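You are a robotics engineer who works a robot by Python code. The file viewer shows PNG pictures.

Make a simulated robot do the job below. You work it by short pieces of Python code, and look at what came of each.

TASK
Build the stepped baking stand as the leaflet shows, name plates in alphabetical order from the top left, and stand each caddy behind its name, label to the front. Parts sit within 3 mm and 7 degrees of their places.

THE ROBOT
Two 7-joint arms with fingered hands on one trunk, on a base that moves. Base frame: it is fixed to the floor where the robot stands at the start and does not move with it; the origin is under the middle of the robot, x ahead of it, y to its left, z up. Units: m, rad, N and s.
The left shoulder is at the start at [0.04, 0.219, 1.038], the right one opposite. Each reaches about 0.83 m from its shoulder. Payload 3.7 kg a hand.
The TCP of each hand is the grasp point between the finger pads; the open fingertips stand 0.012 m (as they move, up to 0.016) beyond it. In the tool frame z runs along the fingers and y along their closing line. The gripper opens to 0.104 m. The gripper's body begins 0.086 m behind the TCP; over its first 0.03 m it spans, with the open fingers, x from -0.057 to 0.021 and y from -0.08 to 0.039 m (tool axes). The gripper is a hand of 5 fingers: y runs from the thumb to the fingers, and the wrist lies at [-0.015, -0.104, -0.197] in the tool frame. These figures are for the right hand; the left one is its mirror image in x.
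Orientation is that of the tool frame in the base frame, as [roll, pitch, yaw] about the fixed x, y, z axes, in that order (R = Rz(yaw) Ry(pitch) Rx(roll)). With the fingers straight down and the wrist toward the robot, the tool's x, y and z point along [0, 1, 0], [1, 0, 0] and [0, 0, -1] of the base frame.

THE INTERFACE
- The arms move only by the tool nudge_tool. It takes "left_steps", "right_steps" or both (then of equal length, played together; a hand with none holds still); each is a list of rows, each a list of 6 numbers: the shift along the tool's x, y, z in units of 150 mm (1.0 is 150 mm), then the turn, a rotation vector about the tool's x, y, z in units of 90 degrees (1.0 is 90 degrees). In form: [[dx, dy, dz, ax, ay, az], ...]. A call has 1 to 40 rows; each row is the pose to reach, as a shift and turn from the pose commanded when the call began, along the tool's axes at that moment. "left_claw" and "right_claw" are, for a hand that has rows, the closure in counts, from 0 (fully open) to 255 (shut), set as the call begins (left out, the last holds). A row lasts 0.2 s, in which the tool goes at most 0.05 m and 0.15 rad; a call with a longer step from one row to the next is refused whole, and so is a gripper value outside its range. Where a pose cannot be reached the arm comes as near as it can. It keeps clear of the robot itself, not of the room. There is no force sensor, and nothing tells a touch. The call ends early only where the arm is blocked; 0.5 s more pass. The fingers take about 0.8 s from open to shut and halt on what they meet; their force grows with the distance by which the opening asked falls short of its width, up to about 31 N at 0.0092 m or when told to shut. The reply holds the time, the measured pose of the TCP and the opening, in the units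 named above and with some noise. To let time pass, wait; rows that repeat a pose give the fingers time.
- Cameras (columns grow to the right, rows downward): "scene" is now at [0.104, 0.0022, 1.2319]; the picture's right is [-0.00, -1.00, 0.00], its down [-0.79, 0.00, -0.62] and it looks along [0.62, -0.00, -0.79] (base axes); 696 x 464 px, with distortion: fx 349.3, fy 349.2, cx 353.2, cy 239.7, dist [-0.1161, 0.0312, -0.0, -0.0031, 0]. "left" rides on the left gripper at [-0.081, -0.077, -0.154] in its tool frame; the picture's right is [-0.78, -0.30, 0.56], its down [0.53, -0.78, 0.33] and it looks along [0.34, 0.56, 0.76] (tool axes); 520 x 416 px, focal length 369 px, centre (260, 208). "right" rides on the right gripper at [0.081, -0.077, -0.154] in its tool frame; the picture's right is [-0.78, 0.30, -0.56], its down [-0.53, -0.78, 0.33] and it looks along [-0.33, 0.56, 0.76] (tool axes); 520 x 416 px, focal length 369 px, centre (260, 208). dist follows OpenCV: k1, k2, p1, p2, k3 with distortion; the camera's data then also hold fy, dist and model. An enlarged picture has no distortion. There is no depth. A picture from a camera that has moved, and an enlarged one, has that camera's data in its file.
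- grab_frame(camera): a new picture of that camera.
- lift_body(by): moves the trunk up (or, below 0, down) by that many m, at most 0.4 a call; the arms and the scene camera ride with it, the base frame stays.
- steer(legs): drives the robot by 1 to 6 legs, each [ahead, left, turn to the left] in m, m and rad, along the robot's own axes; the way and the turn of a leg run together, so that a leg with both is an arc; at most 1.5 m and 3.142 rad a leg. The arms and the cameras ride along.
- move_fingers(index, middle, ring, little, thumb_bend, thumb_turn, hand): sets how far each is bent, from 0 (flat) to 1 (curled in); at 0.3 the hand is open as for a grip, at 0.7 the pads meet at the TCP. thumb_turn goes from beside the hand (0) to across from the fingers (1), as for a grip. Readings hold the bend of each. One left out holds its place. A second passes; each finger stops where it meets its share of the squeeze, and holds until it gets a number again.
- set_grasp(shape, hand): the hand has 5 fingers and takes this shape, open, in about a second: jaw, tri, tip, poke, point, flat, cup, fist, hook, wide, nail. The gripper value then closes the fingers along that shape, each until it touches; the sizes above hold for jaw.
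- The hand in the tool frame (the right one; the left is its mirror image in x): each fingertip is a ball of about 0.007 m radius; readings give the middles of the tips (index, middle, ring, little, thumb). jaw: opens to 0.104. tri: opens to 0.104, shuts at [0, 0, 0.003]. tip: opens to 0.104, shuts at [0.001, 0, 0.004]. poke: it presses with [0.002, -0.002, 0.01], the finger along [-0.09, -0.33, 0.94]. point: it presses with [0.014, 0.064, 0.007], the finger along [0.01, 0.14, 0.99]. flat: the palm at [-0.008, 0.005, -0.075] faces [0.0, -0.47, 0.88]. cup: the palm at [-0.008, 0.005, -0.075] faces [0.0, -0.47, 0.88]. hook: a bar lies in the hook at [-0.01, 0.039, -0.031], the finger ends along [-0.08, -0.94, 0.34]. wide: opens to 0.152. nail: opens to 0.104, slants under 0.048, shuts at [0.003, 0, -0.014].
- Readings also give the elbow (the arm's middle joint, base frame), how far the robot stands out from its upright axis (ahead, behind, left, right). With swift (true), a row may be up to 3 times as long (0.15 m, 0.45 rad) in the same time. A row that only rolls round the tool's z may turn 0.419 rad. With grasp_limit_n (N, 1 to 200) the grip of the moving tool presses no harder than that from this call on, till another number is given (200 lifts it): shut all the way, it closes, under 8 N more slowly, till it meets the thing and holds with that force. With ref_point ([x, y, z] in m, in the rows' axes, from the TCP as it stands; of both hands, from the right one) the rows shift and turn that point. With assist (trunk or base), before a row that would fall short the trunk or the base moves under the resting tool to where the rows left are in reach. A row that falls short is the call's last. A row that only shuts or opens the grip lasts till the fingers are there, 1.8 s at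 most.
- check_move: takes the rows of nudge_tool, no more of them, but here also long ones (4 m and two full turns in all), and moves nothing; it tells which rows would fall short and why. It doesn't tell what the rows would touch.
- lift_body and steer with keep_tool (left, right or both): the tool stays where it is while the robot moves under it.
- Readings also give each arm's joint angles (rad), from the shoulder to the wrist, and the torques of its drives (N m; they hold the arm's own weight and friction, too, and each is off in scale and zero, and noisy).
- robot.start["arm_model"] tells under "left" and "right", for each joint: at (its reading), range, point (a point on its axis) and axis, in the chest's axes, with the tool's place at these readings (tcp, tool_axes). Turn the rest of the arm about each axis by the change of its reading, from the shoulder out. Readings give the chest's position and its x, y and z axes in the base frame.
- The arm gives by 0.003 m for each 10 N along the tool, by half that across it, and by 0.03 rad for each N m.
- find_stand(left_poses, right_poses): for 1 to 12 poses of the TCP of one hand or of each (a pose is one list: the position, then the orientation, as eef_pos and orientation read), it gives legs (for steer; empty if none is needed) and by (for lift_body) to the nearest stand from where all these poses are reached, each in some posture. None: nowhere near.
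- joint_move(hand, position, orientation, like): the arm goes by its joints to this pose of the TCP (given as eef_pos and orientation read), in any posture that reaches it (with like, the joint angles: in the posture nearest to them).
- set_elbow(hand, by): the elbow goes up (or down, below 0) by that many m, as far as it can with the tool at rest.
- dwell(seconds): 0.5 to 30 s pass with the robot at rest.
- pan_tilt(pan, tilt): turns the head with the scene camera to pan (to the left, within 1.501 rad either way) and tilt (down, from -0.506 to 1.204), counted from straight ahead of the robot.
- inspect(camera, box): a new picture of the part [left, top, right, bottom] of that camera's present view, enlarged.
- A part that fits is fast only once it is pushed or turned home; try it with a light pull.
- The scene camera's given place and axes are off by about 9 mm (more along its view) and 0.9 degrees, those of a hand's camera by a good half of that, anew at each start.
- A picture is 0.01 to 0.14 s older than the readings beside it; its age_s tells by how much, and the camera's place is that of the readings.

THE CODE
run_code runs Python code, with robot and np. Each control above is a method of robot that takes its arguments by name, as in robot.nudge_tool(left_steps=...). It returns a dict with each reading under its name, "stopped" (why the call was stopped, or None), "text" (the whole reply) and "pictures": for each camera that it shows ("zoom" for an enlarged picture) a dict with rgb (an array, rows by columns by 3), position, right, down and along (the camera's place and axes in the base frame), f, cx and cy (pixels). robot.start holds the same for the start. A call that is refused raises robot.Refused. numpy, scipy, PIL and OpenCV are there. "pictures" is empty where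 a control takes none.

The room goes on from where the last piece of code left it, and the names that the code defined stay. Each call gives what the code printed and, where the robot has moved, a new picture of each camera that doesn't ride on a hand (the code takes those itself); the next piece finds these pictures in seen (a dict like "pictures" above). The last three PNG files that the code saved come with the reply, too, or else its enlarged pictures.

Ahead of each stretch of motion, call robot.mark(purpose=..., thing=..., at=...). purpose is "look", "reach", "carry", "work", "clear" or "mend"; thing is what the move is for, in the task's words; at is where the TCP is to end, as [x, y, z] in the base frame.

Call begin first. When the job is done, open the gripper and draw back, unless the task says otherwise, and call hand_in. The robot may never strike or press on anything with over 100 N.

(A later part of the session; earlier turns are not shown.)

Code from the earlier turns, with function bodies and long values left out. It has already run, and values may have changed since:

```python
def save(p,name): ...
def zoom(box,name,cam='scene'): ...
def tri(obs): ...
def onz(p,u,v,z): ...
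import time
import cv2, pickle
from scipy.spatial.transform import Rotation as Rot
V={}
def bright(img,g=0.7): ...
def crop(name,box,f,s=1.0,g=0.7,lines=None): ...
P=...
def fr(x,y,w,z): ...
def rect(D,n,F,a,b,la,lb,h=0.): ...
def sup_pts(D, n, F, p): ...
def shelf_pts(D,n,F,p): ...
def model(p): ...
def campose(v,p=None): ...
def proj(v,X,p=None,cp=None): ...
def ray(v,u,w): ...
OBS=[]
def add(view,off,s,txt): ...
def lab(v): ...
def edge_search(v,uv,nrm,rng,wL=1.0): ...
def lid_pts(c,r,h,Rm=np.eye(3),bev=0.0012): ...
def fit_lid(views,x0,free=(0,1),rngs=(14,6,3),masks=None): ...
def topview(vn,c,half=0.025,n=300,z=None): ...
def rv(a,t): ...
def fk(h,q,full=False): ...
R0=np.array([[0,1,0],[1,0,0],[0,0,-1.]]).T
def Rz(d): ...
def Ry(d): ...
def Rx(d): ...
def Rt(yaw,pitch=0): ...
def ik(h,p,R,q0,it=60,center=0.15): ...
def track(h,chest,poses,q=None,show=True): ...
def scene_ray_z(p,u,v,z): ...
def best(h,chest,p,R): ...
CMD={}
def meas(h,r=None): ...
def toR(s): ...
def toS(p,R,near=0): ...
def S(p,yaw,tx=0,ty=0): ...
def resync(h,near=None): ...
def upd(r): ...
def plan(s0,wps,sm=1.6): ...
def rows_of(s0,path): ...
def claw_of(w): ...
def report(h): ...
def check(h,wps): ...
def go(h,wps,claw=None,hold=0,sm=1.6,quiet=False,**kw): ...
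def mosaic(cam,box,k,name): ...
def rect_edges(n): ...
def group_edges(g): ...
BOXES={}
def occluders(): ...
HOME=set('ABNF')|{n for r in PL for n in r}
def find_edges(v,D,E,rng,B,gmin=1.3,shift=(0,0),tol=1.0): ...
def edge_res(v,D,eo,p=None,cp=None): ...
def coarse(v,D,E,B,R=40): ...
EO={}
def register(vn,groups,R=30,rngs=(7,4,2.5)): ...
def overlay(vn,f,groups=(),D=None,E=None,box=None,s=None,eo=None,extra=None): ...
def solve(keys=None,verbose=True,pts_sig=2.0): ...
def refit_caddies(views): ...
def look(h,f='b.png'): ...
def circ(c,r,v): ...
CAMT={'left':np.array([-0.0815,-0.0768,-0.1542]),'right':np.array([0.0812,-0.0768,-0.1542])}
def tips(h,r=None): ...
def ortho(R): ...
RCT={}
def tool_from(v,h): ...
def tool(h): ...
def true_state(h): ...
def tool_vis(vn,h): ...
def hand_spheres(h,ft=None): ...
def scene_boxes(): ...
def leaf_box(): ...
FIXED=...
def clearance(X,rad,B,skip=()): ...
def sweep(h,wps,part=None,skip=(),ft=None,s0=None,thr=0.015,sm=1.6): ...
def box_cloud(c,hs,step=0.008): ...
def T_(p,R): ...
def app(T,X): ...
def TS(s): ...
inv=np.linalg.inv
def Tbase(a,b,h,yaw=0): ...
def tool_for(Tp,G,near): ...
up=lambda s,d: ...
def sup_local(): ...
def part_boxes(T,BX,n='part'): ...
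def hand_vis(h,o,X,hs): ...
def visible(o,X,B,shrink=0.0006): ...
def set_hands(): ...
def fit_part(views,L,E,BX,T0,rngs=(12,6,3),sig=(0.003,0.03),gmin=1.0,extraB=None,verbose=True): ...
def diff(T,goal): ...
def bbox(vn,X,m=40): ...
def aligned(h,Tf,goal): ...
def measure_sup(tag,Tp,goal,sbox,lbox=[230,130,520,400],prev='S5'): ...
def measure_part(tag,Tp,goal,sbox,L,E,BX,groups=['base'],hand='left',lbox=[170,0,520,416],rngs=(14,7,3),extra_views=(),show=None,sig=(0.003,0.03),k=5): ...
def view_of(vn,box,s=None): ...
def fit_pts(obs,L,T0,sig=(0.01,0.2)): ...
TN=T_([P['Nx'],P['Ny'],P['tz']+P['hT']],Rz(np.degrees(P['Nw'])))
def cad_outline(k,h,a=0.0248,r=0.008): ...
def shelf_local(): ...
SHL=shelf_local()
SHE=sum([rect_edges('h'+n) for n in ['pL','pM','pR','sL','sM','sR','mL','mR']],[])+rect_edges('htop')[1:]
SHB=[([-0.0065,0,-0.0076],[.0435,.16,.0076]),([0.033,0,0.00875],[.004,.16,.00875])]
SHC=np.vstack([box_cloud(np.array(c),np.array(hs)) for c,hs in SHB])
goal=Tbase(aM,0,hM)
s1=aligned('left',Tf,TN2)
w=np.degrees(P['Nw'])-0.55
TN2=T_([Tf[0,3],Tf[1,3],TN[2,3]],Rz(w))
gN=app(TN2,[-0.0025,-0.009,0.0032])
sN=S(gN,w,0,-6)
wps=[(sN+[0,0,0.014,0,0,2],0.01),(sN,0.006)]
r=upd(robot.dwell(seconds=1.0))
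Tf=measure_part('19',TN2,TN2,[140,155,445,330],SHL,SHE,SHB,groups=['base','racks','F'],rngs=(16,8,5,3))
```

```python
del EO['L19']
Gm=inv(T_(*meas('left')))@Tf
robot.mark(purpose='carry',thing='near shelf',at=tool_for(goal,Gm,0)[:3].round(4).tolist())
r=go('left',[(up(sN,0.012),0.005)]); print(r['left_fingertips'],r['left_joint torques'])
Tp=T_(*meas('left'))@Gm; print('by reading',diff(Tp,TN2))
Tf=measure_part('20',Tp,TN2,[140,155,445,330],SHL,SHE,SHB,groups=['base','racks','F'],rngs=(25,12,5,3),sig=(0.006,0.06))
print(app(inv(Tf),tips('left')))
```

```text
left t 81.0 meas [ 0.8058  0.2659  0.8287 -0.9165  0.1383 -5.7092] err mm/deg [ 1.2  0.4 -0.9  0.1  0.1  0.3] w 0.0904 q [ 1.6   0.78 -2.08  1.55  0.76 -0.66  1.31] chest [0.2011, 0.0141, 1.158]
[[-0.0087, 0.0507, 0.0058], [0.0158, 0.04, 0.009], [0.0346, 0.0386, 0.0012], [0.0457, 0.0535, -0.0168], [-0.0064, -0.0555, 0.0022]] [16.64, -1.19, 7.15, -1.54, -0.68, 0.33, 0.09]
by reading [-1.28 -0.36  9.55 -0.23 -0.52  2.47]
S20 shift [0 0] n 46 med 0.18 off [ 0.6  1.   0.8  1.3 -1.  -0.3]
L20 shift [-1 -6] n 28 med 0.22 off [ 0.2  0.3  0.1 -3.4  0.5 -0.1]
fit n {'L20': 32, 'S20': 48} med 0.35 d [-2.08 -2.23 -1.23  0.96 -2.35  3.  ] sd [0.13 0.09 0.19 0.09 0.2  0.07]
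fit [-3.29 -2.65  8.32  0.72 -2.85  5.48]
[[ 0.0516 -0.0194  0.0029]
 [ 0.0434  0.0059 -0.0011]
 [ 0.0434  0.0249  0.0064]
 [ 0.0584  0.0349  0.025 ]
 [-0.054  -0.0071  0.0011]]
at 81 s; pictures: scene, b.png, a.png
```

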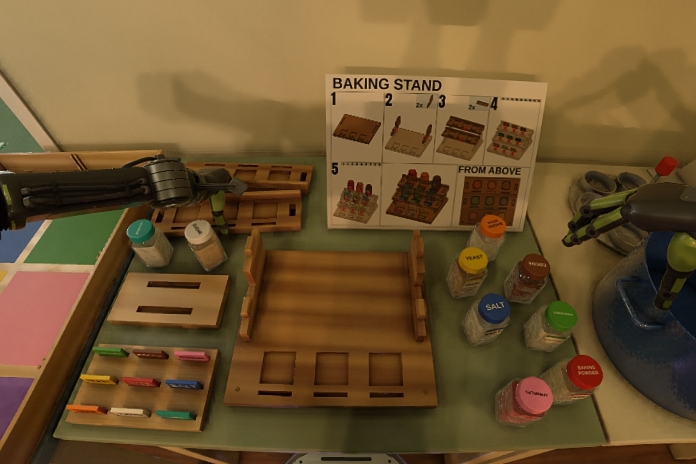

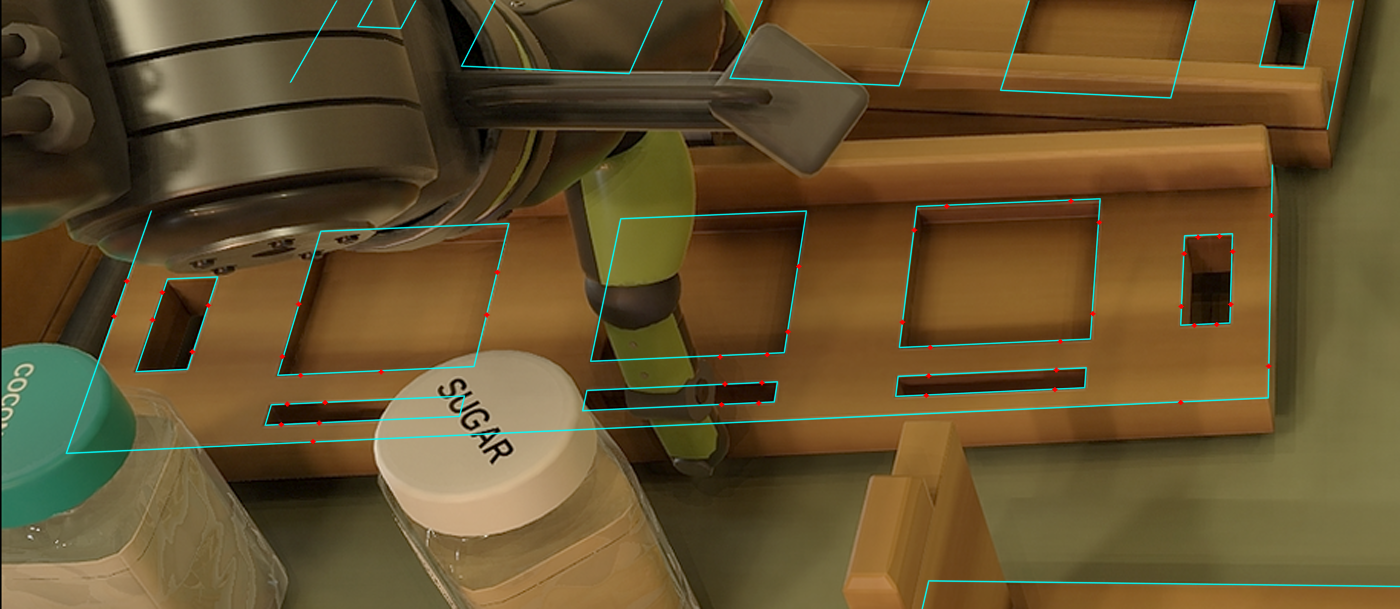

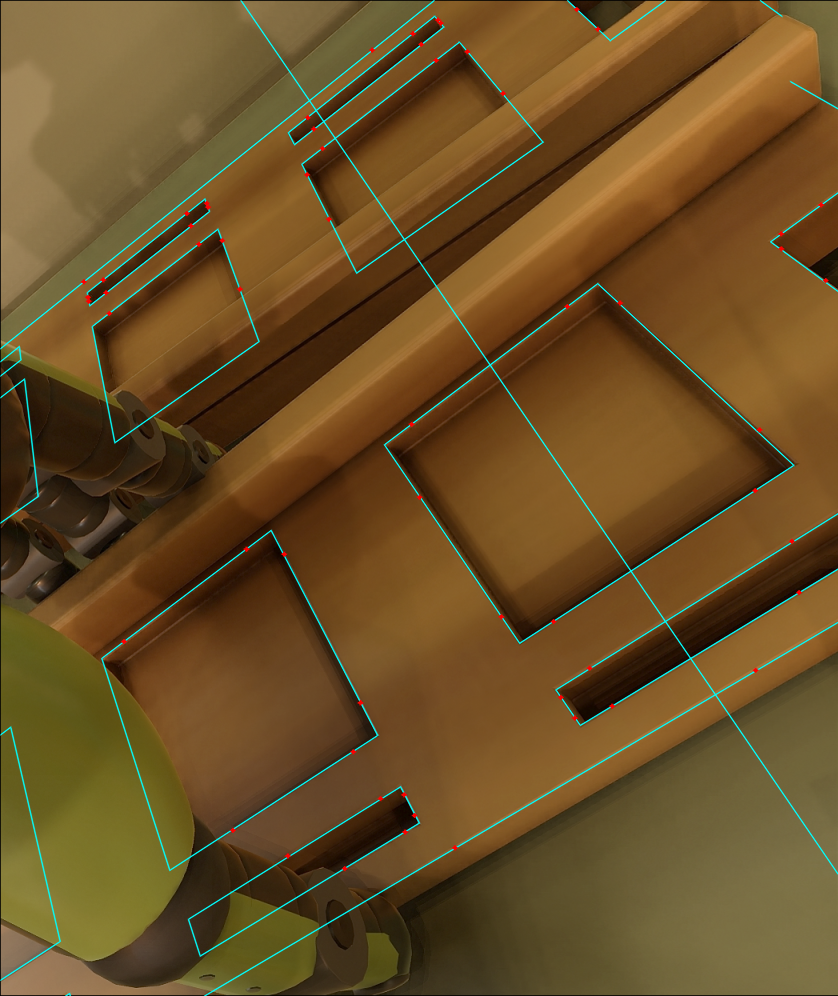

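```python
del EO['L20']; T20=Tf
r=upd(robot.dwell(seconds=2.0)); print(r['left_fingertips'],r['left_bend'])
Tf=measure_part('21',Tf,TN2,[140,155,445,330],SHL,SHE,SHB,groups=['base','racks','F'],rngs=(12,5,3),sig=(0.006,0.06)); del EO['L21']
print(app(inv(Tf),tips('left')))
D={k:app(Tf,v) for k,v in SHL.items()}; E=rect_edges('htop')+[('hbotFL','hbotFR')]
c=proj(V['S21'],tips('left')[4]); overlay('S21','b.png',D=D,E=E,eo=[],box=[c[0]-110,c[1]-150,c[0]+110,c[1]+70],s=4,extra=[circ(x,0.007,V['S21']) for x in tips('left')[4:]])
p=robot.inspect(camera='left',box=[250,329,359,416])['pictures']['zoom']; V['t']=dict(p,cam='left',name='L21'); overlay('t','a.png',D=D,E=E,extra=[circ(x,0.007,V['t']) for x in tips('left')],s=1.6)
p=robot.inspect(camera='left',box=[160,150,290,254])['pictures']['zoom']; V['t2']=dict(p,cam='left',name='L21'); overlay('t2','c.png',D=D,E=rect_edges('hrail'),extra=[circ(x,0.007,V['t2']) for x in tips('left')],s=1.8)
```

```text
[[-0.0087, 0.0507, 0.0058], [0.0158, 0.04, 0.009], [0.0346, 0.0386, 0.0012], [0.0457, 0.0535, -0.0168], [-0.0064, -0.0555, 0.0022]] [0.35, 0.42, 0.45, 0.34, 0.37, 0.95]
S21 shift [0 0] n 44 med 0.17 off [ 0.7  1.   0.8  1.3 -1.2 -0.3]
L21 shift [-1 -5] n 30 med 0.19 off [ 0.1  0.3  0.1 -2.9  0.9  0.2]
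fit n {'L21': 26, 'S21': 48} med 0.23 d [-0.03 -0.33 -0.02  0.12 -0.08  0.06] sd [0.11 0.09 0.15 0.09 0.19 0.07]
fit [-3.29 -2.98  8.29  0.84 -2.93  5.54]
[[ 0.0516 -0.0193  0.0028]
 [ 0.0434  0.006  -0.0013]
 [ 0.0434  0.025   0.0062]
 [ 0.0584  0.035   0.0247]
 [-0.054  -0.007   0.0011]]
at 83 s; pictures: scene, b.png, a.png, c.png
```

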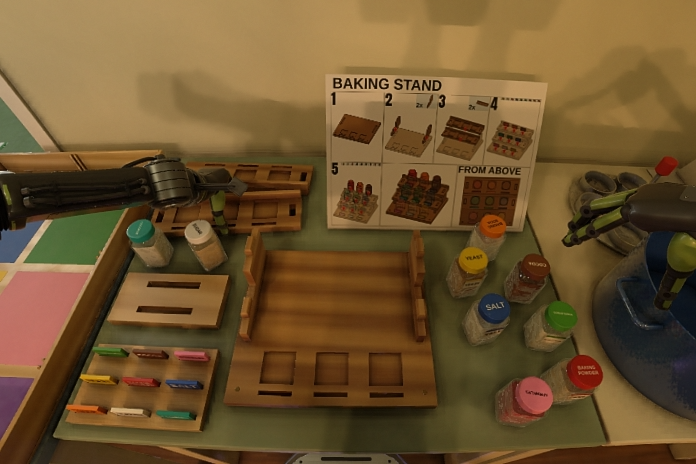

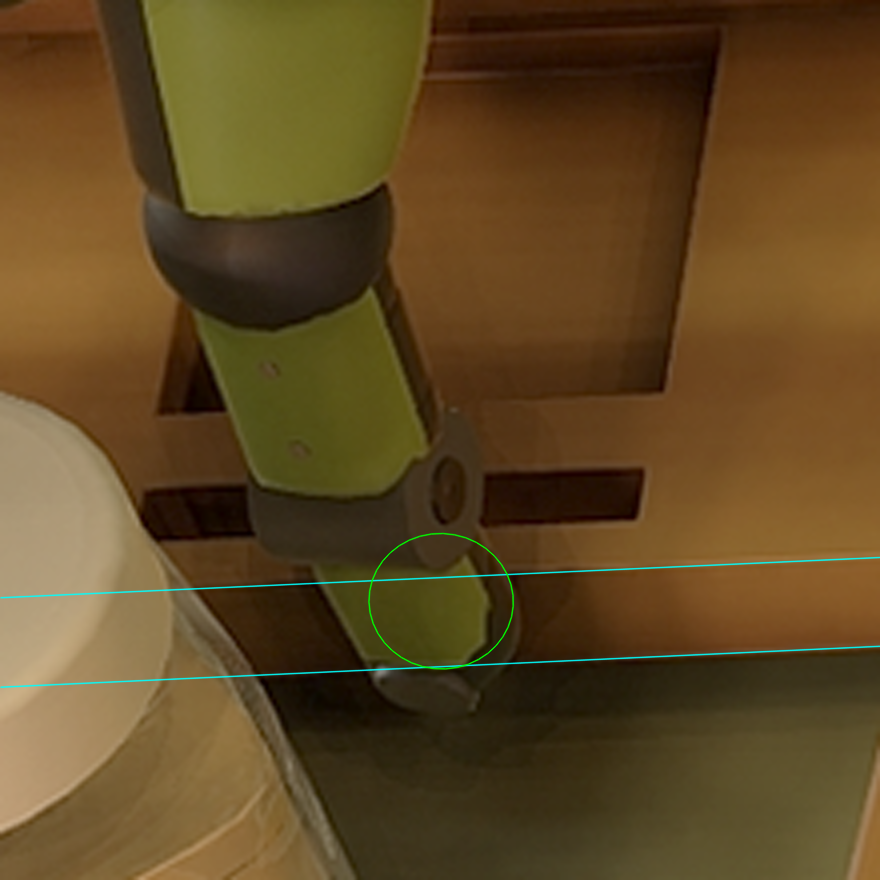

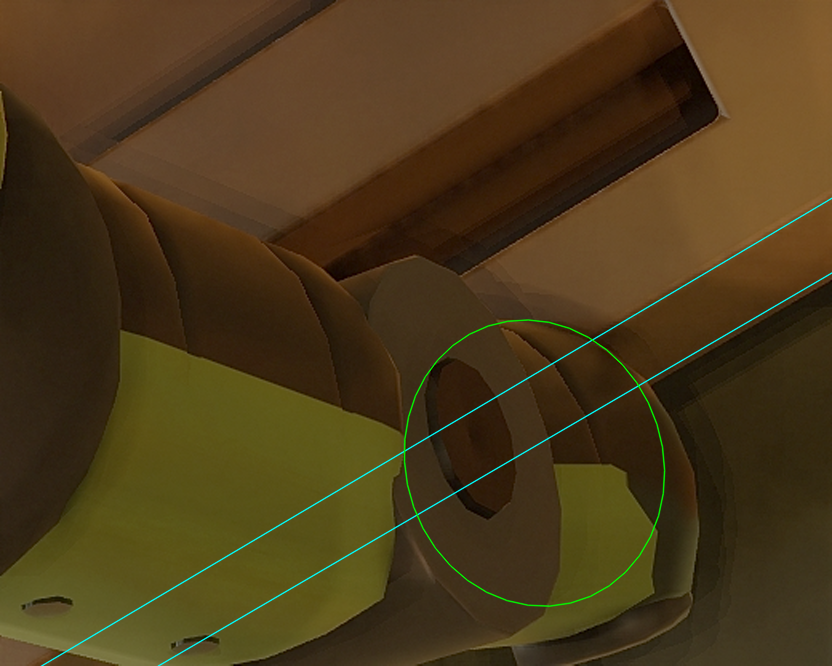

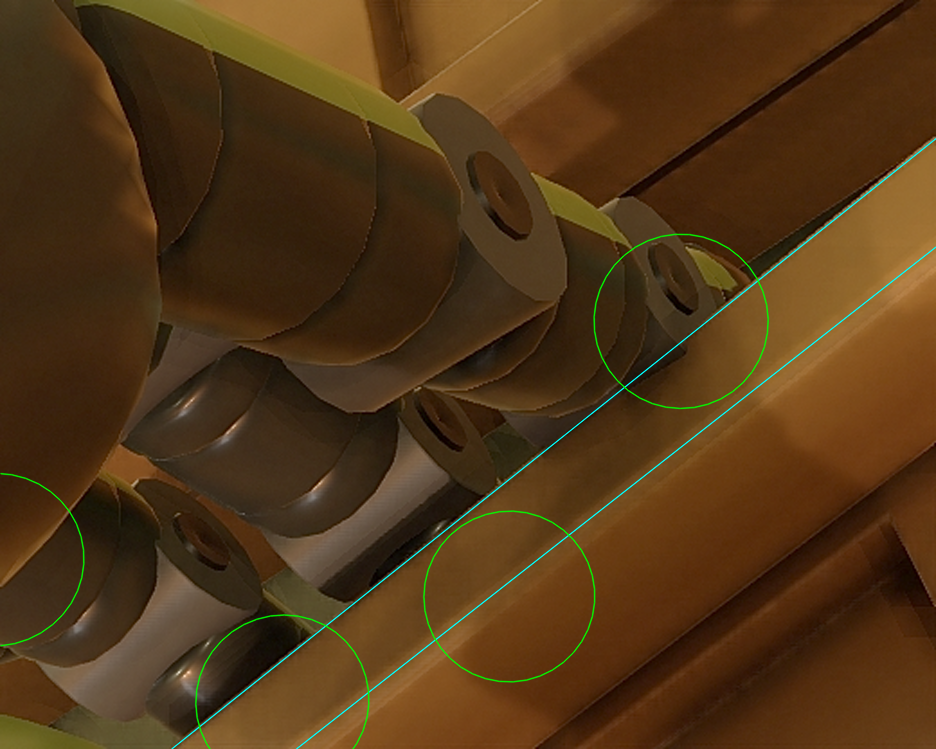

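```python
o=np.array([int(c[0]-110),int(c[1]-150)])
for n,a,b in [('nail',(475,705),(690,600)),('bolt',(447,490),(470,437)),('screw',(300,450),(195,643)),('green corner',(487,600),(626,472))]:
    X,e=tri([(V['S21'],*(o+np.array(a)/4)),(V['t'],*(np.array(b)/1.6))]); print(n,app(inv(Tf),X),e,'tool',app(inv(T_(*meas('left'))),X))
def st_pose(vn): return T_(*meas('left',V[vn]['st']))
for tag,T,a,b in [('18',TN2,(712,313),(317,922)),('19',TN2,(706,382),(333,930))]:
    o2,s=view_of('S'+tag,bbox('S'+tag,app(T if tag=='18' else T20@T_([0,0,-0.008],np.eye(3)),np.array(list(SHL.values()))),80))
    X,e=tri([(V['S'+tag],*(o2+np.array(a)/s)),(V['L'+tag],*(np.array(b)/0.8))]); print(tag,'bolt',app(inv(T),X),e,'tool',app(inv(st_pose('S'+tag)),X),V['S'+tag]['st']['left_fingertips'][4])
```

```text
nail [-0.0625 -0.0095 -0.0056] [0.0002, 0.0002] tool [-0.0096 -0.064   0.0085]
bolt [-0.056  -0.0134  0.0219] [0.0001, 0.0001] tool [-0.0133 -0.0558 -0.0185]
screw [-0.0605 -0.0032  0.035 ] [0.0003, 0.0003] tool [-0.0037 -0.0607 -0.0321]
green corner [-0.0576 -0.0133  0.0055] [0.0, 0.0] tool [-0.0131 -0.0582 -0.0023]
18 bolt [-0.0503 -0.0259  0.0376] [0.0003, 0.0003] tool [-0.0097 -0.0546 -0.0196] [-0.0001, -0.058, 0.0021]
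19 bolt [-0.0602 -0.0236  0.0239] [0.0006, 0.0006] tool [-0.0139 -0.0555 -0.0259] [-0.0039, -0.0562, 0.0018]
at 83 s; pictures: none, as the robot has not moved
```

```python
o2,s=view_of('S18',bbox('S18',app(TN2,np.array(list(SHL.values()))),80))
for n,a,b in [('PIP',(790,45),(128,408)),('DIP',(826,98),(178,430))]:
    X,e=tri([(V['S18'],*(o2+np.array(a)/s)),(V['L18'],*(np.array(b)/0.8))]); print(n,e,'tool',app(inv(st_pose('S18')),X))
Tt=T_(*tool_vis('L21','left'))
def on_toolx(v,u,w,x,Tt):
    o,d=ray(v,u,w);o=app(inv(Tt),o);d=Tt[:3,:3].T@d;return o+d*(x-o[0])/d[0]
for n,u,x in [('iPIP',(500,195),-0.022),('iDIP',(672,277),-0.018),('mDIP',(440,418),0.006),('rDIP',(200,540),0.026)]:
    X=on_toolx(V['t2'],u[0]/1.8,u[1]/1.8,x,Tt); print(n,X,'shelf',app(inv(Tf)@Tt,X))
mosaic('scene',[555,180,696,320],4,'Srh'); crop('Srh',[0,0,2000,2000],'a.png',s=1.3)
```

```text
PIP [0.0016, 0.0016] tool [-0.0021  0.0634 -0.0137]
DIP [0.0009, 0.0009] tool [-0.0063  0.0644  0.0057]
iPIP [-0.022   0.0295 -0.0423] shelf [ 0.0257 -0.0294  0.051 ]
iDIP [-0.018   0.0401 -0.0131] shelf [ 0.0381 -0.027   0.0223]
mDIP [ 0.006   0.0454 -0.0089] shelf [ 0.0458 -0.0037  0.0179]
rDIP [ 0.026   0.0445 -0.0149] shelf [0.0465 0.0164 0.0236]
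at 83 s; pictures: a.png
```

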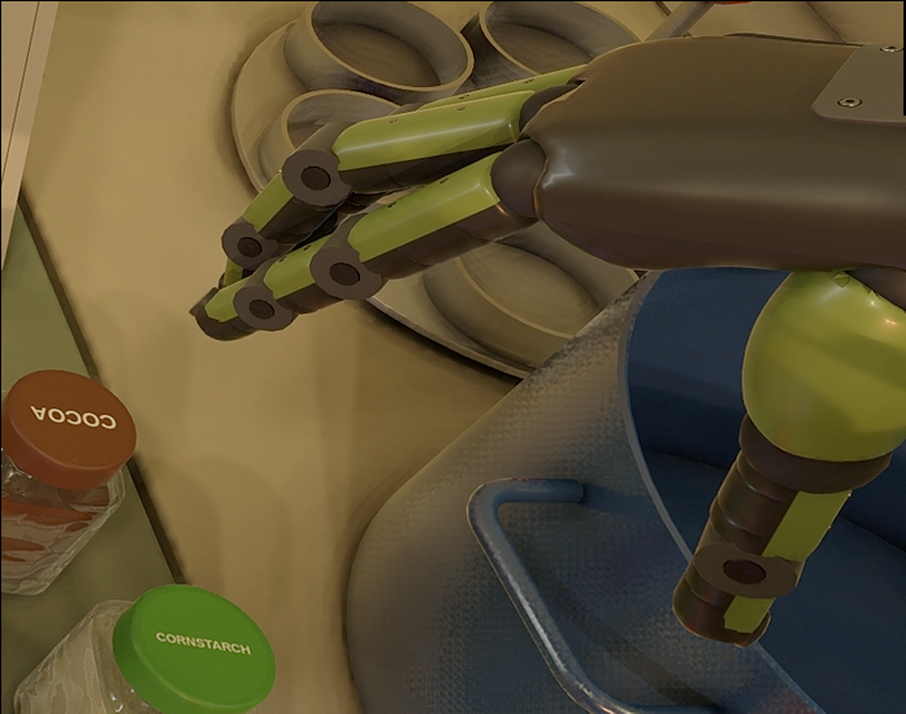

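```python
TN3=T_([TN2[0,3]+0.001,TN2[1,3]-0.002,TN[2,3]+0.0003],Rz(-1.0))
s1=aligned('left',Tf,TN3); print(s1)
robot.mark(purpose='mend',thing='near shelf',at=s1[:3].round(4).tolist())
r=go('left',[(s1,0.005)]); print(r['left_joint torques'])
r=upd(robot.move_fingers(hand='left',index=0.23,middle=0.32,ring=0.32,little=0.28,thumb_bend=0.31)); print(r['left_fingertips'])
Tf=measure_part('22',TN3,TN3,[140,155,445,330],SHL,SHE,SHB,groups=['base','racks','F'],rngs=(20,10,5,3),sig=(0.006,0.06)); del EO['L22']
print(app(inv(Tf),tips('left')))
```

```text
[ 0.8086  0.2665  0.8216 -6.491  -1.2774 -3.0076]
left t 84.6 meas [ 0.8089  0.2657  0.8215 -6.326  -1.1803 -2.8431] err mm/deg [ 0.3 -0.8 -0.1  0.2  0.1  0.2] w 0.0904 q [ 1.61  0.75 -2.14  1.45  0.97 -0.52  1.09] chest [0.2004, 0.0145, 1.162]
[16.5, -0.68, 7.27, -1.68, -0.59, 0.48, 0.07]
[[-0.0081, 0.0681, -0.0012], [0.0117, 0.0558, 0.0046], [0.0281, 0.0576, -0.0006], [0.0446, 0.0594, -0.0197], [0.0021, -0.0589, 0.0022]]
S22 shift [0 0] n 42 med 0.13 off [-0.4  0.6  0.1  0.8  0.2 -0.4]
L22 shift [-1 -1] n 24 med 0.15 off [ 0.2 -0.2  0.5 -0.7  1.1 -1.2]
fit n {'L22': 32, 'S22': 50} med 0.31 d [ 1.55  0.38 -0.58 -0.08 -1.01 -0.66] sd [0.11 0.07 0.16 0.08 0.2  0.06]
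fit [ 1.56  0.35 -0.58 -0.09 -1.01 -0.66]
[[ 0.0652 -0.0211  0.0125]
 [ 0.0548 -0.0005  0.006 ]
 [ 0.0577  0.0158  0.011 ]
 [ 0.0603  0.0325  0.0299]
 [-0.0603 -0.0007  0.0046]]
at 86 s; pictures: scene, b.png, a.png
```

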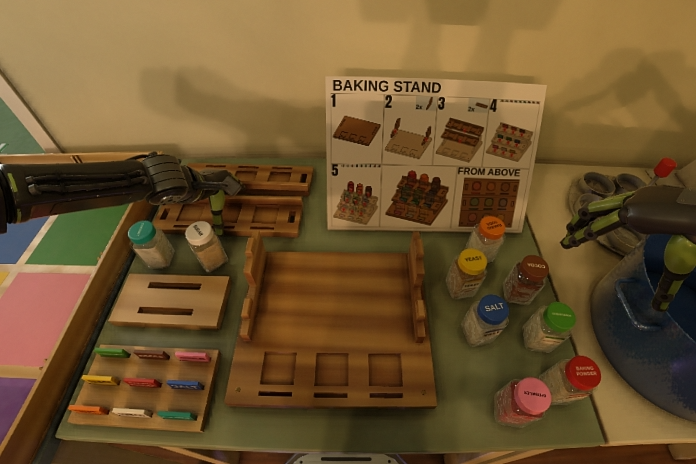

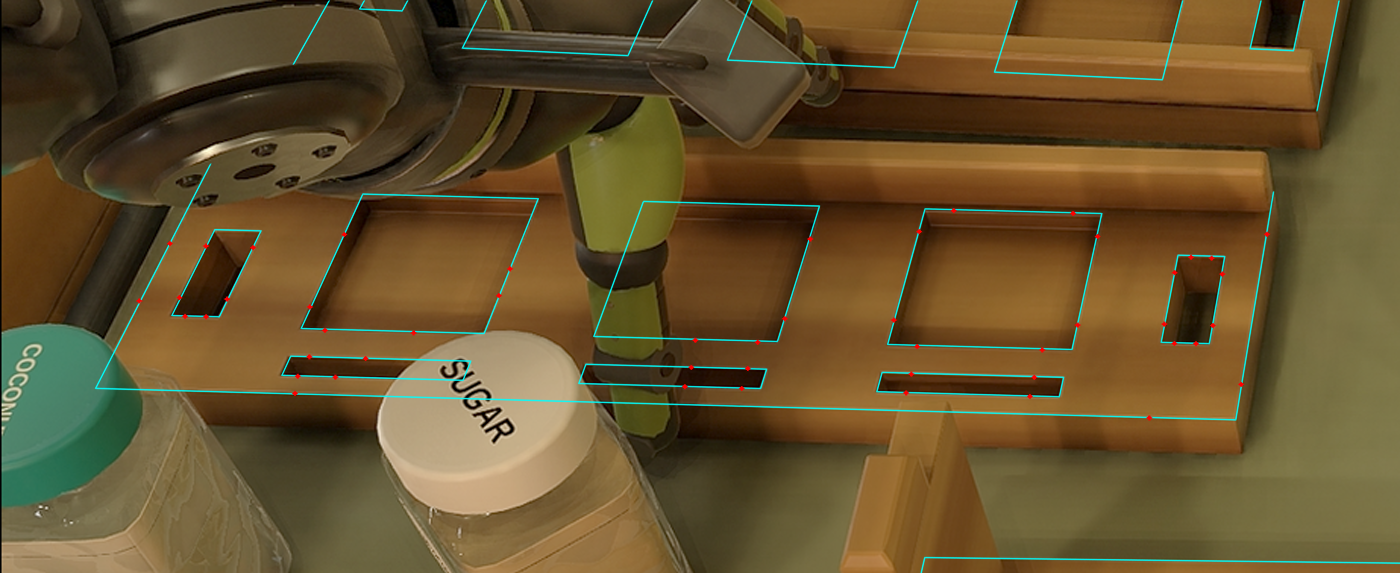

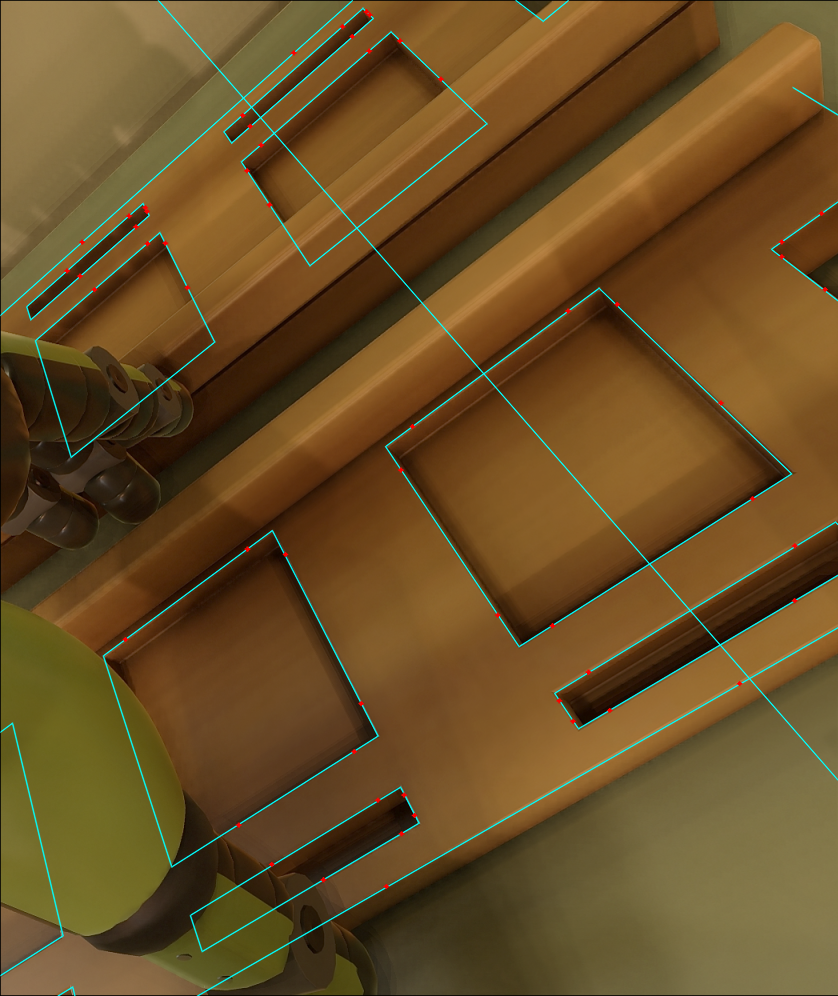

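```python
w=-1.66; TN4=T_([Tf[0,3],Tf[1,3],TN[2,3]],Rz(w))
def state_for(tip_world,tip_tool,R,near): return toS(np.array(tip_world)-R@np.array(tip_tool),R,near)
R=Rz(w-12)@Ry(-5)@R0
sN=state_for(app(TN4,[-0.0605,0.002,-0.0072]),[0.001,-0.0589,0.0022],R,0); print(sN)
P['Nx'],P['Ny'],P['Nw']=TN4[0,3],TN4[1,3],np.radians(w); HOME.add('N'); sweep('left',[(sN,0.006)],thr=0.02); HOME.discard('N')
robot.mark(purpose='mend',thing='near shelf',at=sN[:3].round(4).tolist())
r=go('left',[(sN,0.005)]); print(app(inv(TN4),tips('left')),r['left_joint torques'])
r=upd(robot.move_fingers(hand='left',middle=0.7,ring=0.7,thumb_bend=0.7)); print(r['clock'],r['left_bend'],r['left_fingertips'],r['left_joint torques']); print(app(inv(TN4),tips('left')))
Tf=measure_part('23',TN4,TN4,[140,155,445,330],SHL,SHE,SHB,groups=['base','racks','F'],rngs=(20,10,5,3),sig=(0.006,0.06)); del EO['L23']
print(app(inv(Tf),tips('left')))
```

```text
[  0.806    0.2617   0.8145 -13.66    -1.1808  -4.8586]
hand 6 rows: {'Nr': (np.float64(8.6), 6.0), 'Fr': (np.float64(2.8), 0.0), 'csugar': (np.float64(4.3), 6.0), 'table': (np.float64(0.0), 6.0), 'N': (np.float64(1.5), 1.0), 'F': (np.float64(8.4), 2.7)}
left t 87.6 meas [  0.8053   0.2609   0.8141 -13.6747  -1.313   -4.6687] err mm/deg [-0.7 -0.8 -0.4 -0.  -0.1  0.2] w 0.1081 q [ 1.6   0.76 -2.15  1.45  0.95 -0.42  1.  ] chest [0.1999, 0.0145, 1.162]
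[[ 0.0577 -0.0319  0.005 ]
 [ 0.0532 -0.0123  0.0006]
 [ 0.0578  0.0036  0.0051]
 [ 0.0614  0.0197  0.0242]
 [-0.0609  0.0022 -0.0074]] [16.0, -0.91, 6.0, -2.02, -0.18, 0.25, 0.03]
89.3 [0.24, 0.38, 0.44, 0.29, 0.43, 0.96] [[-0.007, 0.0683, -0.0022], [0.0158, 0.0464, 0.0091], [0.035, 0.0401, 0.0032], [0.0457, 0.0581, -0.0205], [-0.0038, -0.0497, 0.0035]] [14.89, -0.03, 4.39, -2.44, -0.21, -0.11, -0.09]
[[ 0.0607 -0.0324  0.0079]
 [ 0.045  -0.0058 -0.0053]
 [ 0.0424  0.0144 -0.    ]
 [ 0.0601  0.0216  0.0251]
 [-0.0532 -0.005  -0.0081]]
S23 shift [0 0] n 42 med 0.12 off [-0.2  0.5  0.2  0.7 -0.1 -0.4]
L23 shift [-4  1] n 28 med 0.19 off [-0.  -0.6  0.3 -1.3  3.   1.4]
fit n {'L23': 0, 'S23': 4} med 0.2 d [-4.54  0.06 -2.06  0.63 -3.11 -0.82] sd [5.85 6.   6.54 2.82 1.87 2.52]
fit [-4.53  0.19 -2.06  0.54 -3.13 -0.82]
[[ 0.0661 -0.0314  0.0068]
 [ 0.0494 -0.0052 -0.0059]
 [ 0.0467  0.015  -0.0007]
 [ 0.0657  0.0228  0.0234]
 [-0.0488 -0.0058 -0.0033]]
at 89 s; pictures: scene, b.png, a.png
```

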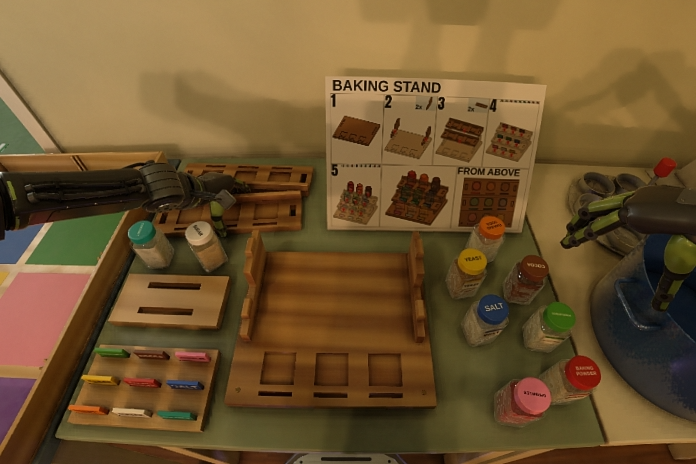

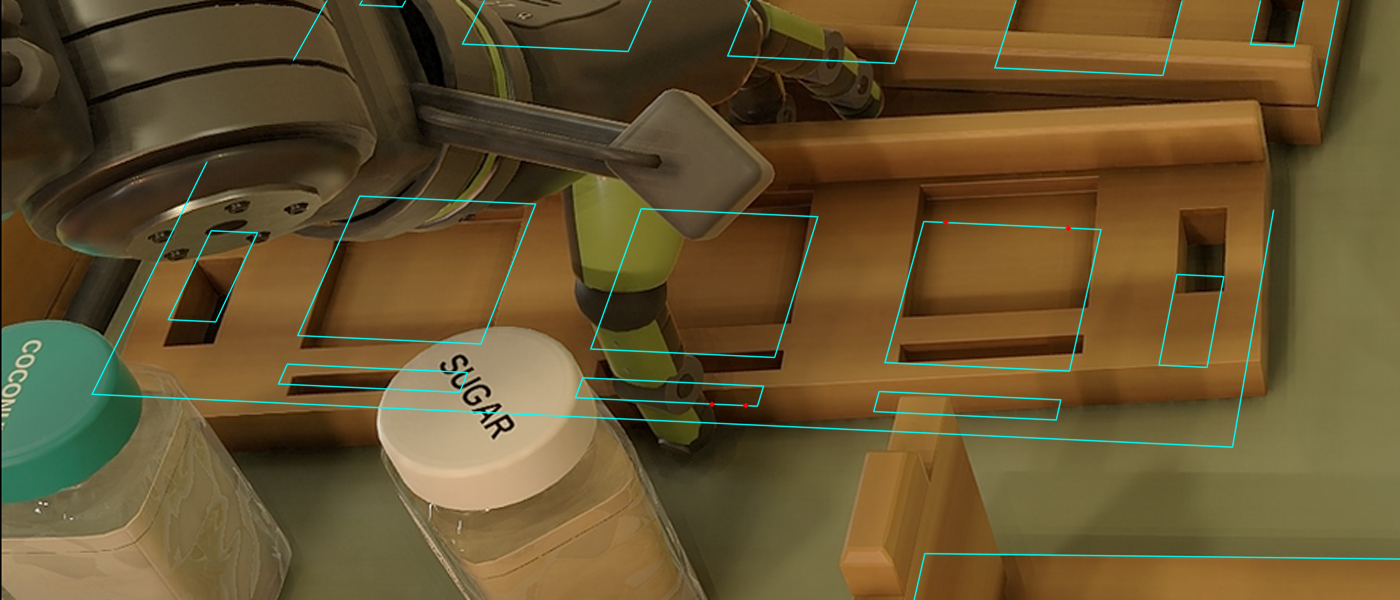

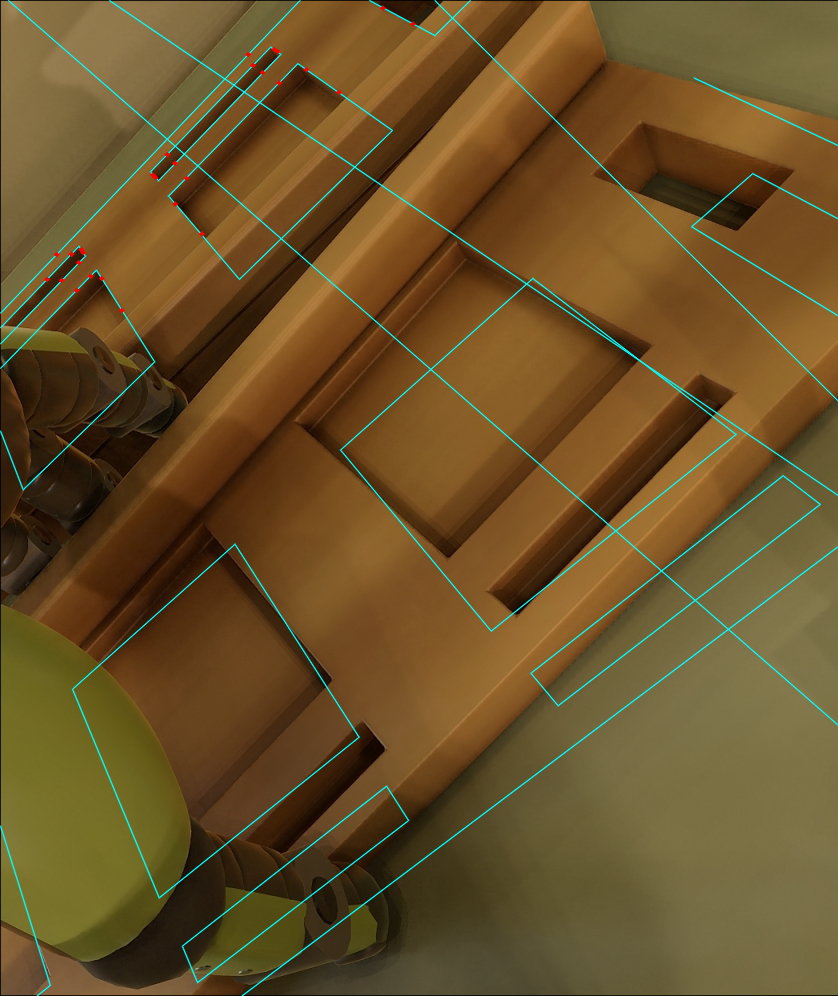

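```python
o,s=view_of('S23',bbox('S23',app(Tf,np.array(list(SHL.values()))),80))
obs=[('S23','h'+k,o+np.array(u)/s) for k,u in dict(mRBL=(1181,211),mRBR=(1227,208),mRFL=(1177,294),mRFR=(1224,291),pRBL=(920,186),pRBR=(1098,176),pRFL=(902,317),pRFR=(1087,306),sRBL=(902,345),sRBR=(1083,335),sRFL=(900,362),sRFR=(1083,352),mLFL=(165,346),mLFR=(214,343),pLFL=(301,349),sLBL=(292,377),sLFL=(286,395)).items()]
obs+=[('L23','h'+k,np.array(u)/0.8) for k,u in dict(mRBL=(594,175),mRBR=(641,122),mRFL=(738,231),mRFR=(794,170),pRBL=(295,422),pRBR=(457,241),pRFL=(449,559),pRFR=(652,345),sRBL=(488,591),sRBR=(700,375),sRFL=(515,616),sRFR=(734,393),pMBR=(204,523),pMFR=(332,679)).items()]
T1=fit_pts(obs,SHL,TN4,sig=(0.02,0.3)); print(diff(T1,TN4))
Tf,D,eos=fit_part(['L23','S23'],SHL,SHE,SHB,T1,rngs=(5,3)); print('fit',diff(Tf,TN4))
for k in ['hbotFL','hbotFR','hbotBL','hbotBR']: print(k,D[k]-[0,0,P['tz']])
print(app(inv(Tf),tips('left')))
X,e=tri([(V['S23'],*(o+np.array((685,390))/s)),(V['L23'],*(np.array((323,902))/0.8))]); print('bolt',app(inv(Tf),X),e)
T23=Tf
```

```text
pts res [-0.5 -1.9 -0.1 -1.5 -0.8 -1.7 -0.3 -1.5  0.6 -1.4  0.4 -0.8  0.3 -1.2  0.6 -0.5 -0.8 -1.9  0.3 -1.9 -1.2 -0.8 -0.7 -0.8 -0.2 -0.1  0.2  0.1  0.  -0.8  1.5
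 -1.2  1.2 -0.5 -1.2  0.2  0.7  0.1 -0.9  0.1  0.6  1.1  0.7 -0.7 -0.3  1.8 -0.7  0.4  0.6  0.7  1.  -0.  -1.5 -1.1  2.4  0.2  1.2  0.3  0.   0.1  2.4  0.5]
[ 2.59 -0.08 -0.02 -0.21  0.05  6.11]
fit n {'L23': 40, 'S23': 42} med 0.6 d [ 0.09  0.03  0.2   0.08 -0.55  0.01] sd [0.14 0.06 0.17 0.08 0.25 0.06]
fit [ 2.67 -0.05  0.18 -0.12 -0.5   6.12]
hbotFL [ 0.7503  0.4282 -0.0006]
hbotFR [0.7751 0.1094 0.0001]
hbotBL [0.8369 0.435  0.0001]
hbotBR [0.8618 0.1161 0.0009]
[[ 0.0543 -0.0384  0.0072]
 [ 0.0414 -0.0103 -0.0059]
 [ 0.041   0.0101 -0.0005]
 [ 0.0596  0.0153  0.0245]
 [-0.0561  0.0009 -0.0078]]
bolt [-0.0583 -0.0039  0.01  ] [0.0004, 0.0004]
at 89 s; pictures: none, as the robot has not moved
```

```python
Gm=inv(T_(*meas('left')))@Tf
robot.mark(purpose='carry',thing='near shelf',at=tool_for(goal,Gm,0)[:3].round(4).tolist())
r=go('left',[(sN+[0,0,0.015,-5,0,0],0.006)]); print(r['left_fingertips'],r['left_joint torques'])
Tp=T_(*meas('left'))@Gm; print('by reading',diff(Tp,TN4))
def search_pose(views,L,E,BX,T0,amp,n=400,seed=0):
    """random search on edge strength, for starts that are far off"""
    rs=np.random.RandomState(seed);data=[];B=dict(occluders(),**part_boxes(T0,BX))
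    for vn in views:
        v=V[vn];Lb=cv2.GaussianBlur(lab(v),(0,0),2.0);gx=cv2.Sobel(Lb,cv2.CV_32F,1,0);gy=cv2.Sobel(Lb,cv2.CV_32F,0,1);cp=campose(v);X=[];X2=[]
        for a,b in E:
            m=max(2,int(np.linalg.norm(L[a]-L[b])/0.012));s=np.linspace(.15,.85,m)[:,None];x=L[a]*(1-s)+L[b]*s;ok=visible(cp[0],app(T0,x),B);X+=list(x[ok]);X2+=list(x[ok]+(L[b]-L[a])*0.01)
        data.append((v,cp,gx,gy,np.array(X),np.array(X2)))
    mk=lambda x:T0@T_(x[:3],Rot.from_rotvec(x[3:]).as_matrix())
    def score(x):
        T=mk(x);sc=0
        for v,cp,gx,gy,X,X2 in data:
            u=proj(v,app(T,X),cp=cp);t=proj(v,app(T,X2),cp=cp)-u;t/=np.linalg.norm(t,axis=1)[:,None];i=u.astype(int);H,W=gx.shape[:2];ok=(i[:,0]>2)&(i[:,1]>2)&(i[:,0]<W-3)&(i[:,1]<H-3);i=i[ok];t=t[ok]
            g=np.linalg.norm(gx[i[:,1],i[:,0]]*-t[:,1:]+gy[i[:,1],i[:,0]]*t[:,:1],axis=1);sc+=np.sqrt(np.minimum(g,40)).sum()
        return -sc
    from scipy.optimize import differential_evolution
    amp=np.r_[amp[:3],np.radians(amp[3:])];r=differential_evolution(score,list(zip(-amp,amp)),popsize=18,maxiter=90,seed=seed,polish=False,tol=0.003,x0=np.zeros(6));return mk(r.x)
def measure_part(tag,Tp,goal,sbox,L,E,BX,groups=['base'],hand='left',lbox=[170,0,520,416],amp=(.006,.006,.006,4,4,4),show=None,k=5,hgroups=None,sig=(0.003,0.03)):
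    set_hands(); hv=hand[0].upper()+tag; mosaic(hand,lbox,3,hv); mosaic('scene',sbox,k,'S'+tag)
    BOXES.update(part_boxes(Tp,BX,'held')); register('S'+tag,groups,R=12,rngs=(4,2.5))
    # the hand camera starts from the TCP reading, which is the better one
    p,R=meas(hand); v=V[hv]; Rn=R@RCT[hand]; v.update(position=p+R@CAMT[hand],right=Rn[:,0],down=Rn[:,1],along=Rn[:,2])
    try: register(hv,groups if hgroups is None else hgroups,R=14)
    except Exception as e: print('no registration',repr(e)[:60])
    for k_ in list(BOXES):
        if k_.startswith('held'): del BOXES[k_]
    T1=search_pose([hv,'S'+tag],L,E,BX,Tp,amp)
    Tf,D,eos=fit_part([hv,'S'+tag],L,E,BX,T1,rngs=(6,3),sig=sig); print('fit',diff(Tf,goal),'vs expected',diff(Tf,Tp))
    D.update(model(P)); Es=E+sum([group_edges(g) for g in groups],[])
    overlay('S'+tag,'b.png',D=D,E=Es,eo=eos['S'+tag],box=bbox('S'+tag,app(Tf,np.array(list(L.values()))),80),s=show); overlay(hv,'a.png',D=D,E=E+[o[:2] for o in EO.get(hv,[])],eo=eos[hv]+EO.get(hv,[]),s=0.7); EO.pop(hv,None); EO.pop('S'+tag,None); return Tf
t0=time.time(); Tf=measure_part('24',Tp,TN4,[140,155,445,330],SHL,SHE,SHB,groups=['base','racks','F'],amp=(.006,.006,.008,5,5,6)); print(time.time()-t0)
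print(app(inv(Tf),tips('left')))
```

```text
left t 91.3 meas [  0.8055   0.2623   0.828  -18.3923  -1.239   -4.6353] err mm/deg [-0.5  0.6 -1.5  0.3 -0.1  0.2] w 0.1028 q [ 1.61  0.79 -2.12  1.45  1.13 -0.41  0.74] chest [0.2006, 0.0139, 1.1602]
[[-0.007, 0.0683, -0.0022], [0.0158, 0.0464, 0.0091], [0.035, 0.0401, 0.0032], [0.0457, 0.0581, -0.0205], [-0.0038, -0.0497, 0.0035]] [16.02, -1.29, 7.53, -1.58, -0.4, 0.78, 0.03]
by reading [ 3.89  0.21 14.15  0.31 -0.41  1.36]
S24 shift [0 0] n 44 med 0.21 off [ 0.7  1.   0.7  1.3 -1.1 -0.4]
L24 shift [3 5] n 24 med 0.2 off [-0.8 -0.7 -1.2  0.4  0.1  1.3]
fit n {'L24': 40, 'S24': 48} med 0.46 d [-0.19  0.07  0.18 -0.06  0.31 -0.04] sd [0.12 0.07 0.14 0.07 0.22 0.06]
fit [ 3.09  0.15 13.46  1.46 -0.28  1.01] vs expected [-0.8  -0.06 -0.69  1.15  0.14 -0.35]
34.845513105392456
[[ 0.0553 -0.0379  0.0088]
 [ 0.0423 -0.0101 -0.0049]
 [ 0.0417  0.0104  0.0001]
 [ 0.0603  0.0163  0.025 ]
 [-0.0553  0.0005 -0.0073]]
at 91 s; pictures: scene, b.png, a.png
```

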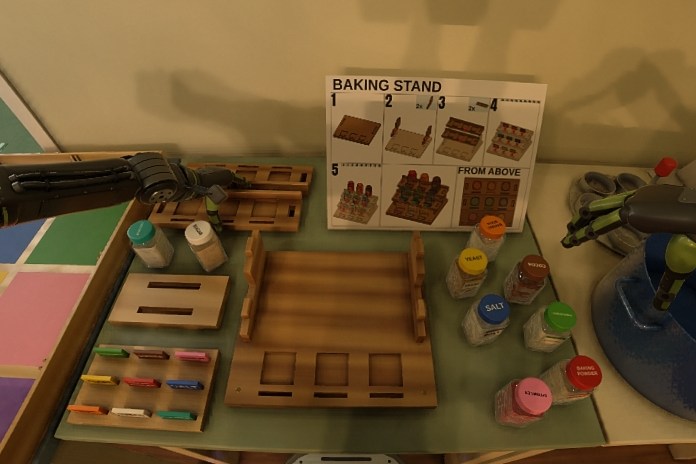

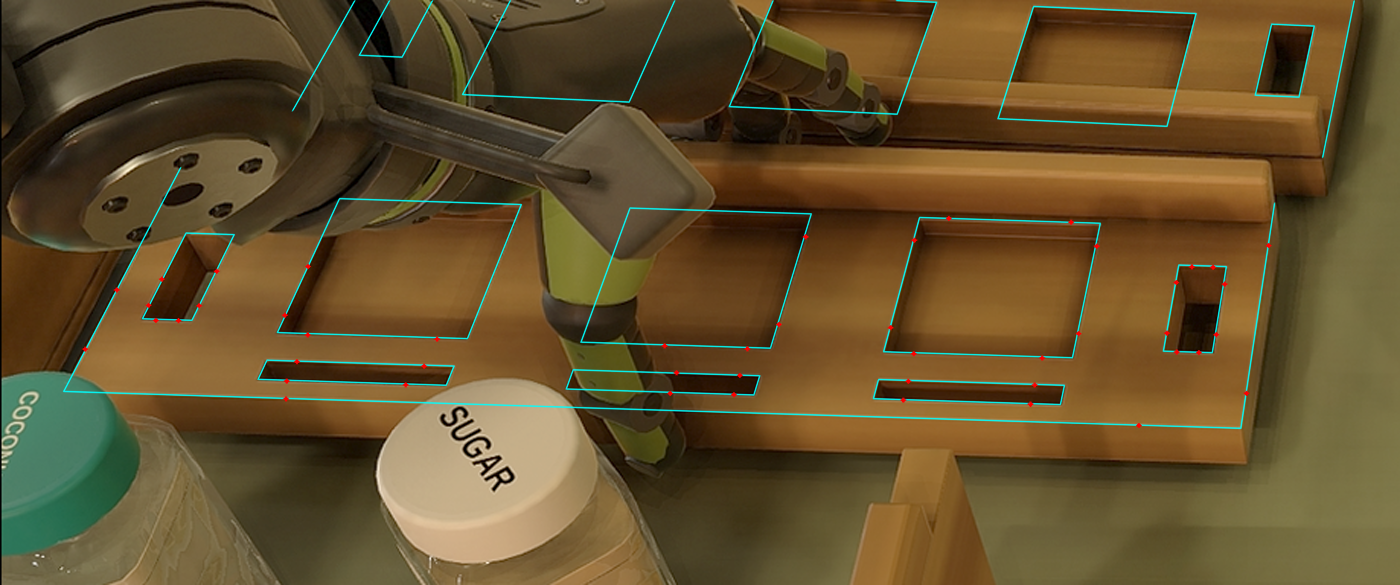

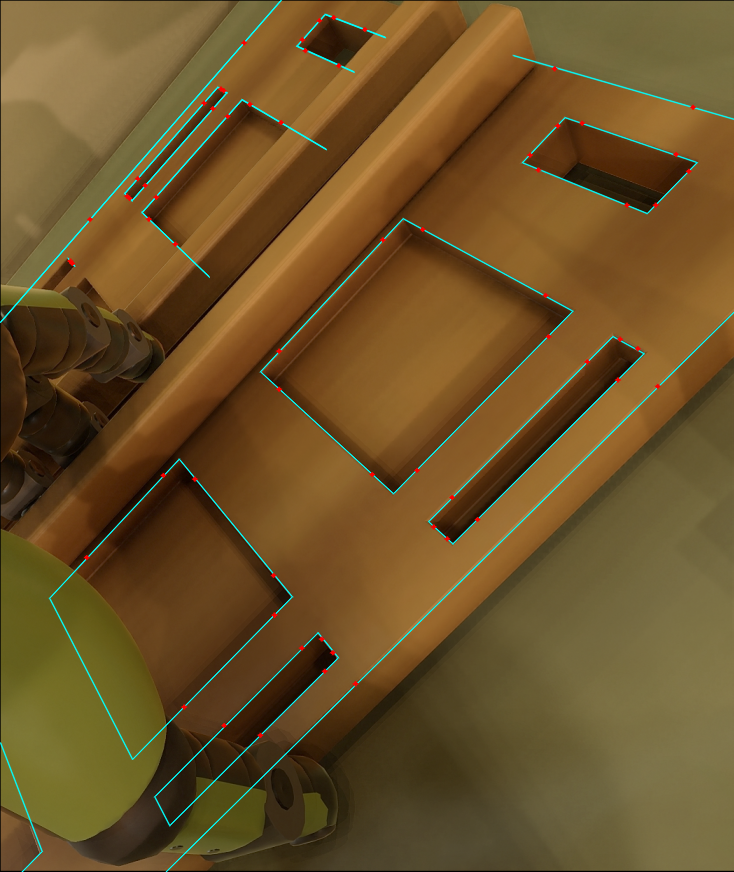

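```python
a0=np.array([0.7765,0.054,0.799]);a1=np.array([0.920,0.050,1.065]);u=(a1-a0)/np.linalg.norm(a1-a0);vv=np.array([0.02,1,0]);vv=vv-u*(u@vv);vv/=np.linalg.norm(vv);nn=np.cross(vv,u)
FIXED['leaflet']=((a0+a1)/2-vv*0.208+nn*0.004,np.array([nn,vv,u]).T,[0.005,0.21,np.linalg.norm(a1-a0)/2])
Gm=inv(T_(*meas('left')))@Tf; G=inv(TS(CMD['left']))@Tf
sg=tool_for(goal,G,0); c=CMD['left']; print(sg)
wps=[(c+[-0.003,0,0.075,0,0,0],0.022),(c+[-0.025,0,0.135,0,0,0],0.028),(np.r_[0.72,0.215,0.972,sg[3:]],0.035),(sg+[-0.022,0.02,0.095,0,0,0],0.038),(sg+[-0.016,0,0.028,0,0,0],0.018)]
sweep('left',wps,app(G,SHC),skip=('table',),thr=0.03); t=check('left',wps); print(t)
```

```text
[  0.5595   0.0202   0.8647 -18.3613  -2.6224  -4.5995]
hand 21 rows: {'Fr': (np.float64(10.0), 0.0), 'csugar': (np.float64(10.7), 0.0), 'F': (np.float64(21.1), 0.0)}
part 21 rows: {'supL0': (np.float64(18.9), 21.0), 'supL1': (np.float64(28.0), 21.0), 'supL3': (np.float64(17.9), 21.0), 'supR0': (np.float64(18.9), 21.0), 'supR1': (np.float64(28.0), 21.0), 'supR3': (np.float64(17.9), 21.0), 'Fr': (np.float64(29.7), 0.0), 'F': (np.float64(29.6), 0.0)}
every row is in reach
left fingertips at the last pose, as now bent (base frame): [[0.606, -0.008, 0.901], [0.593, 0.02, 0.888], [0.593, 0.041, 0.893], [0.612, 0.046, 0.917], [0.495, 0.032, 0.885]]
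at 91 s; pictures: scene
```

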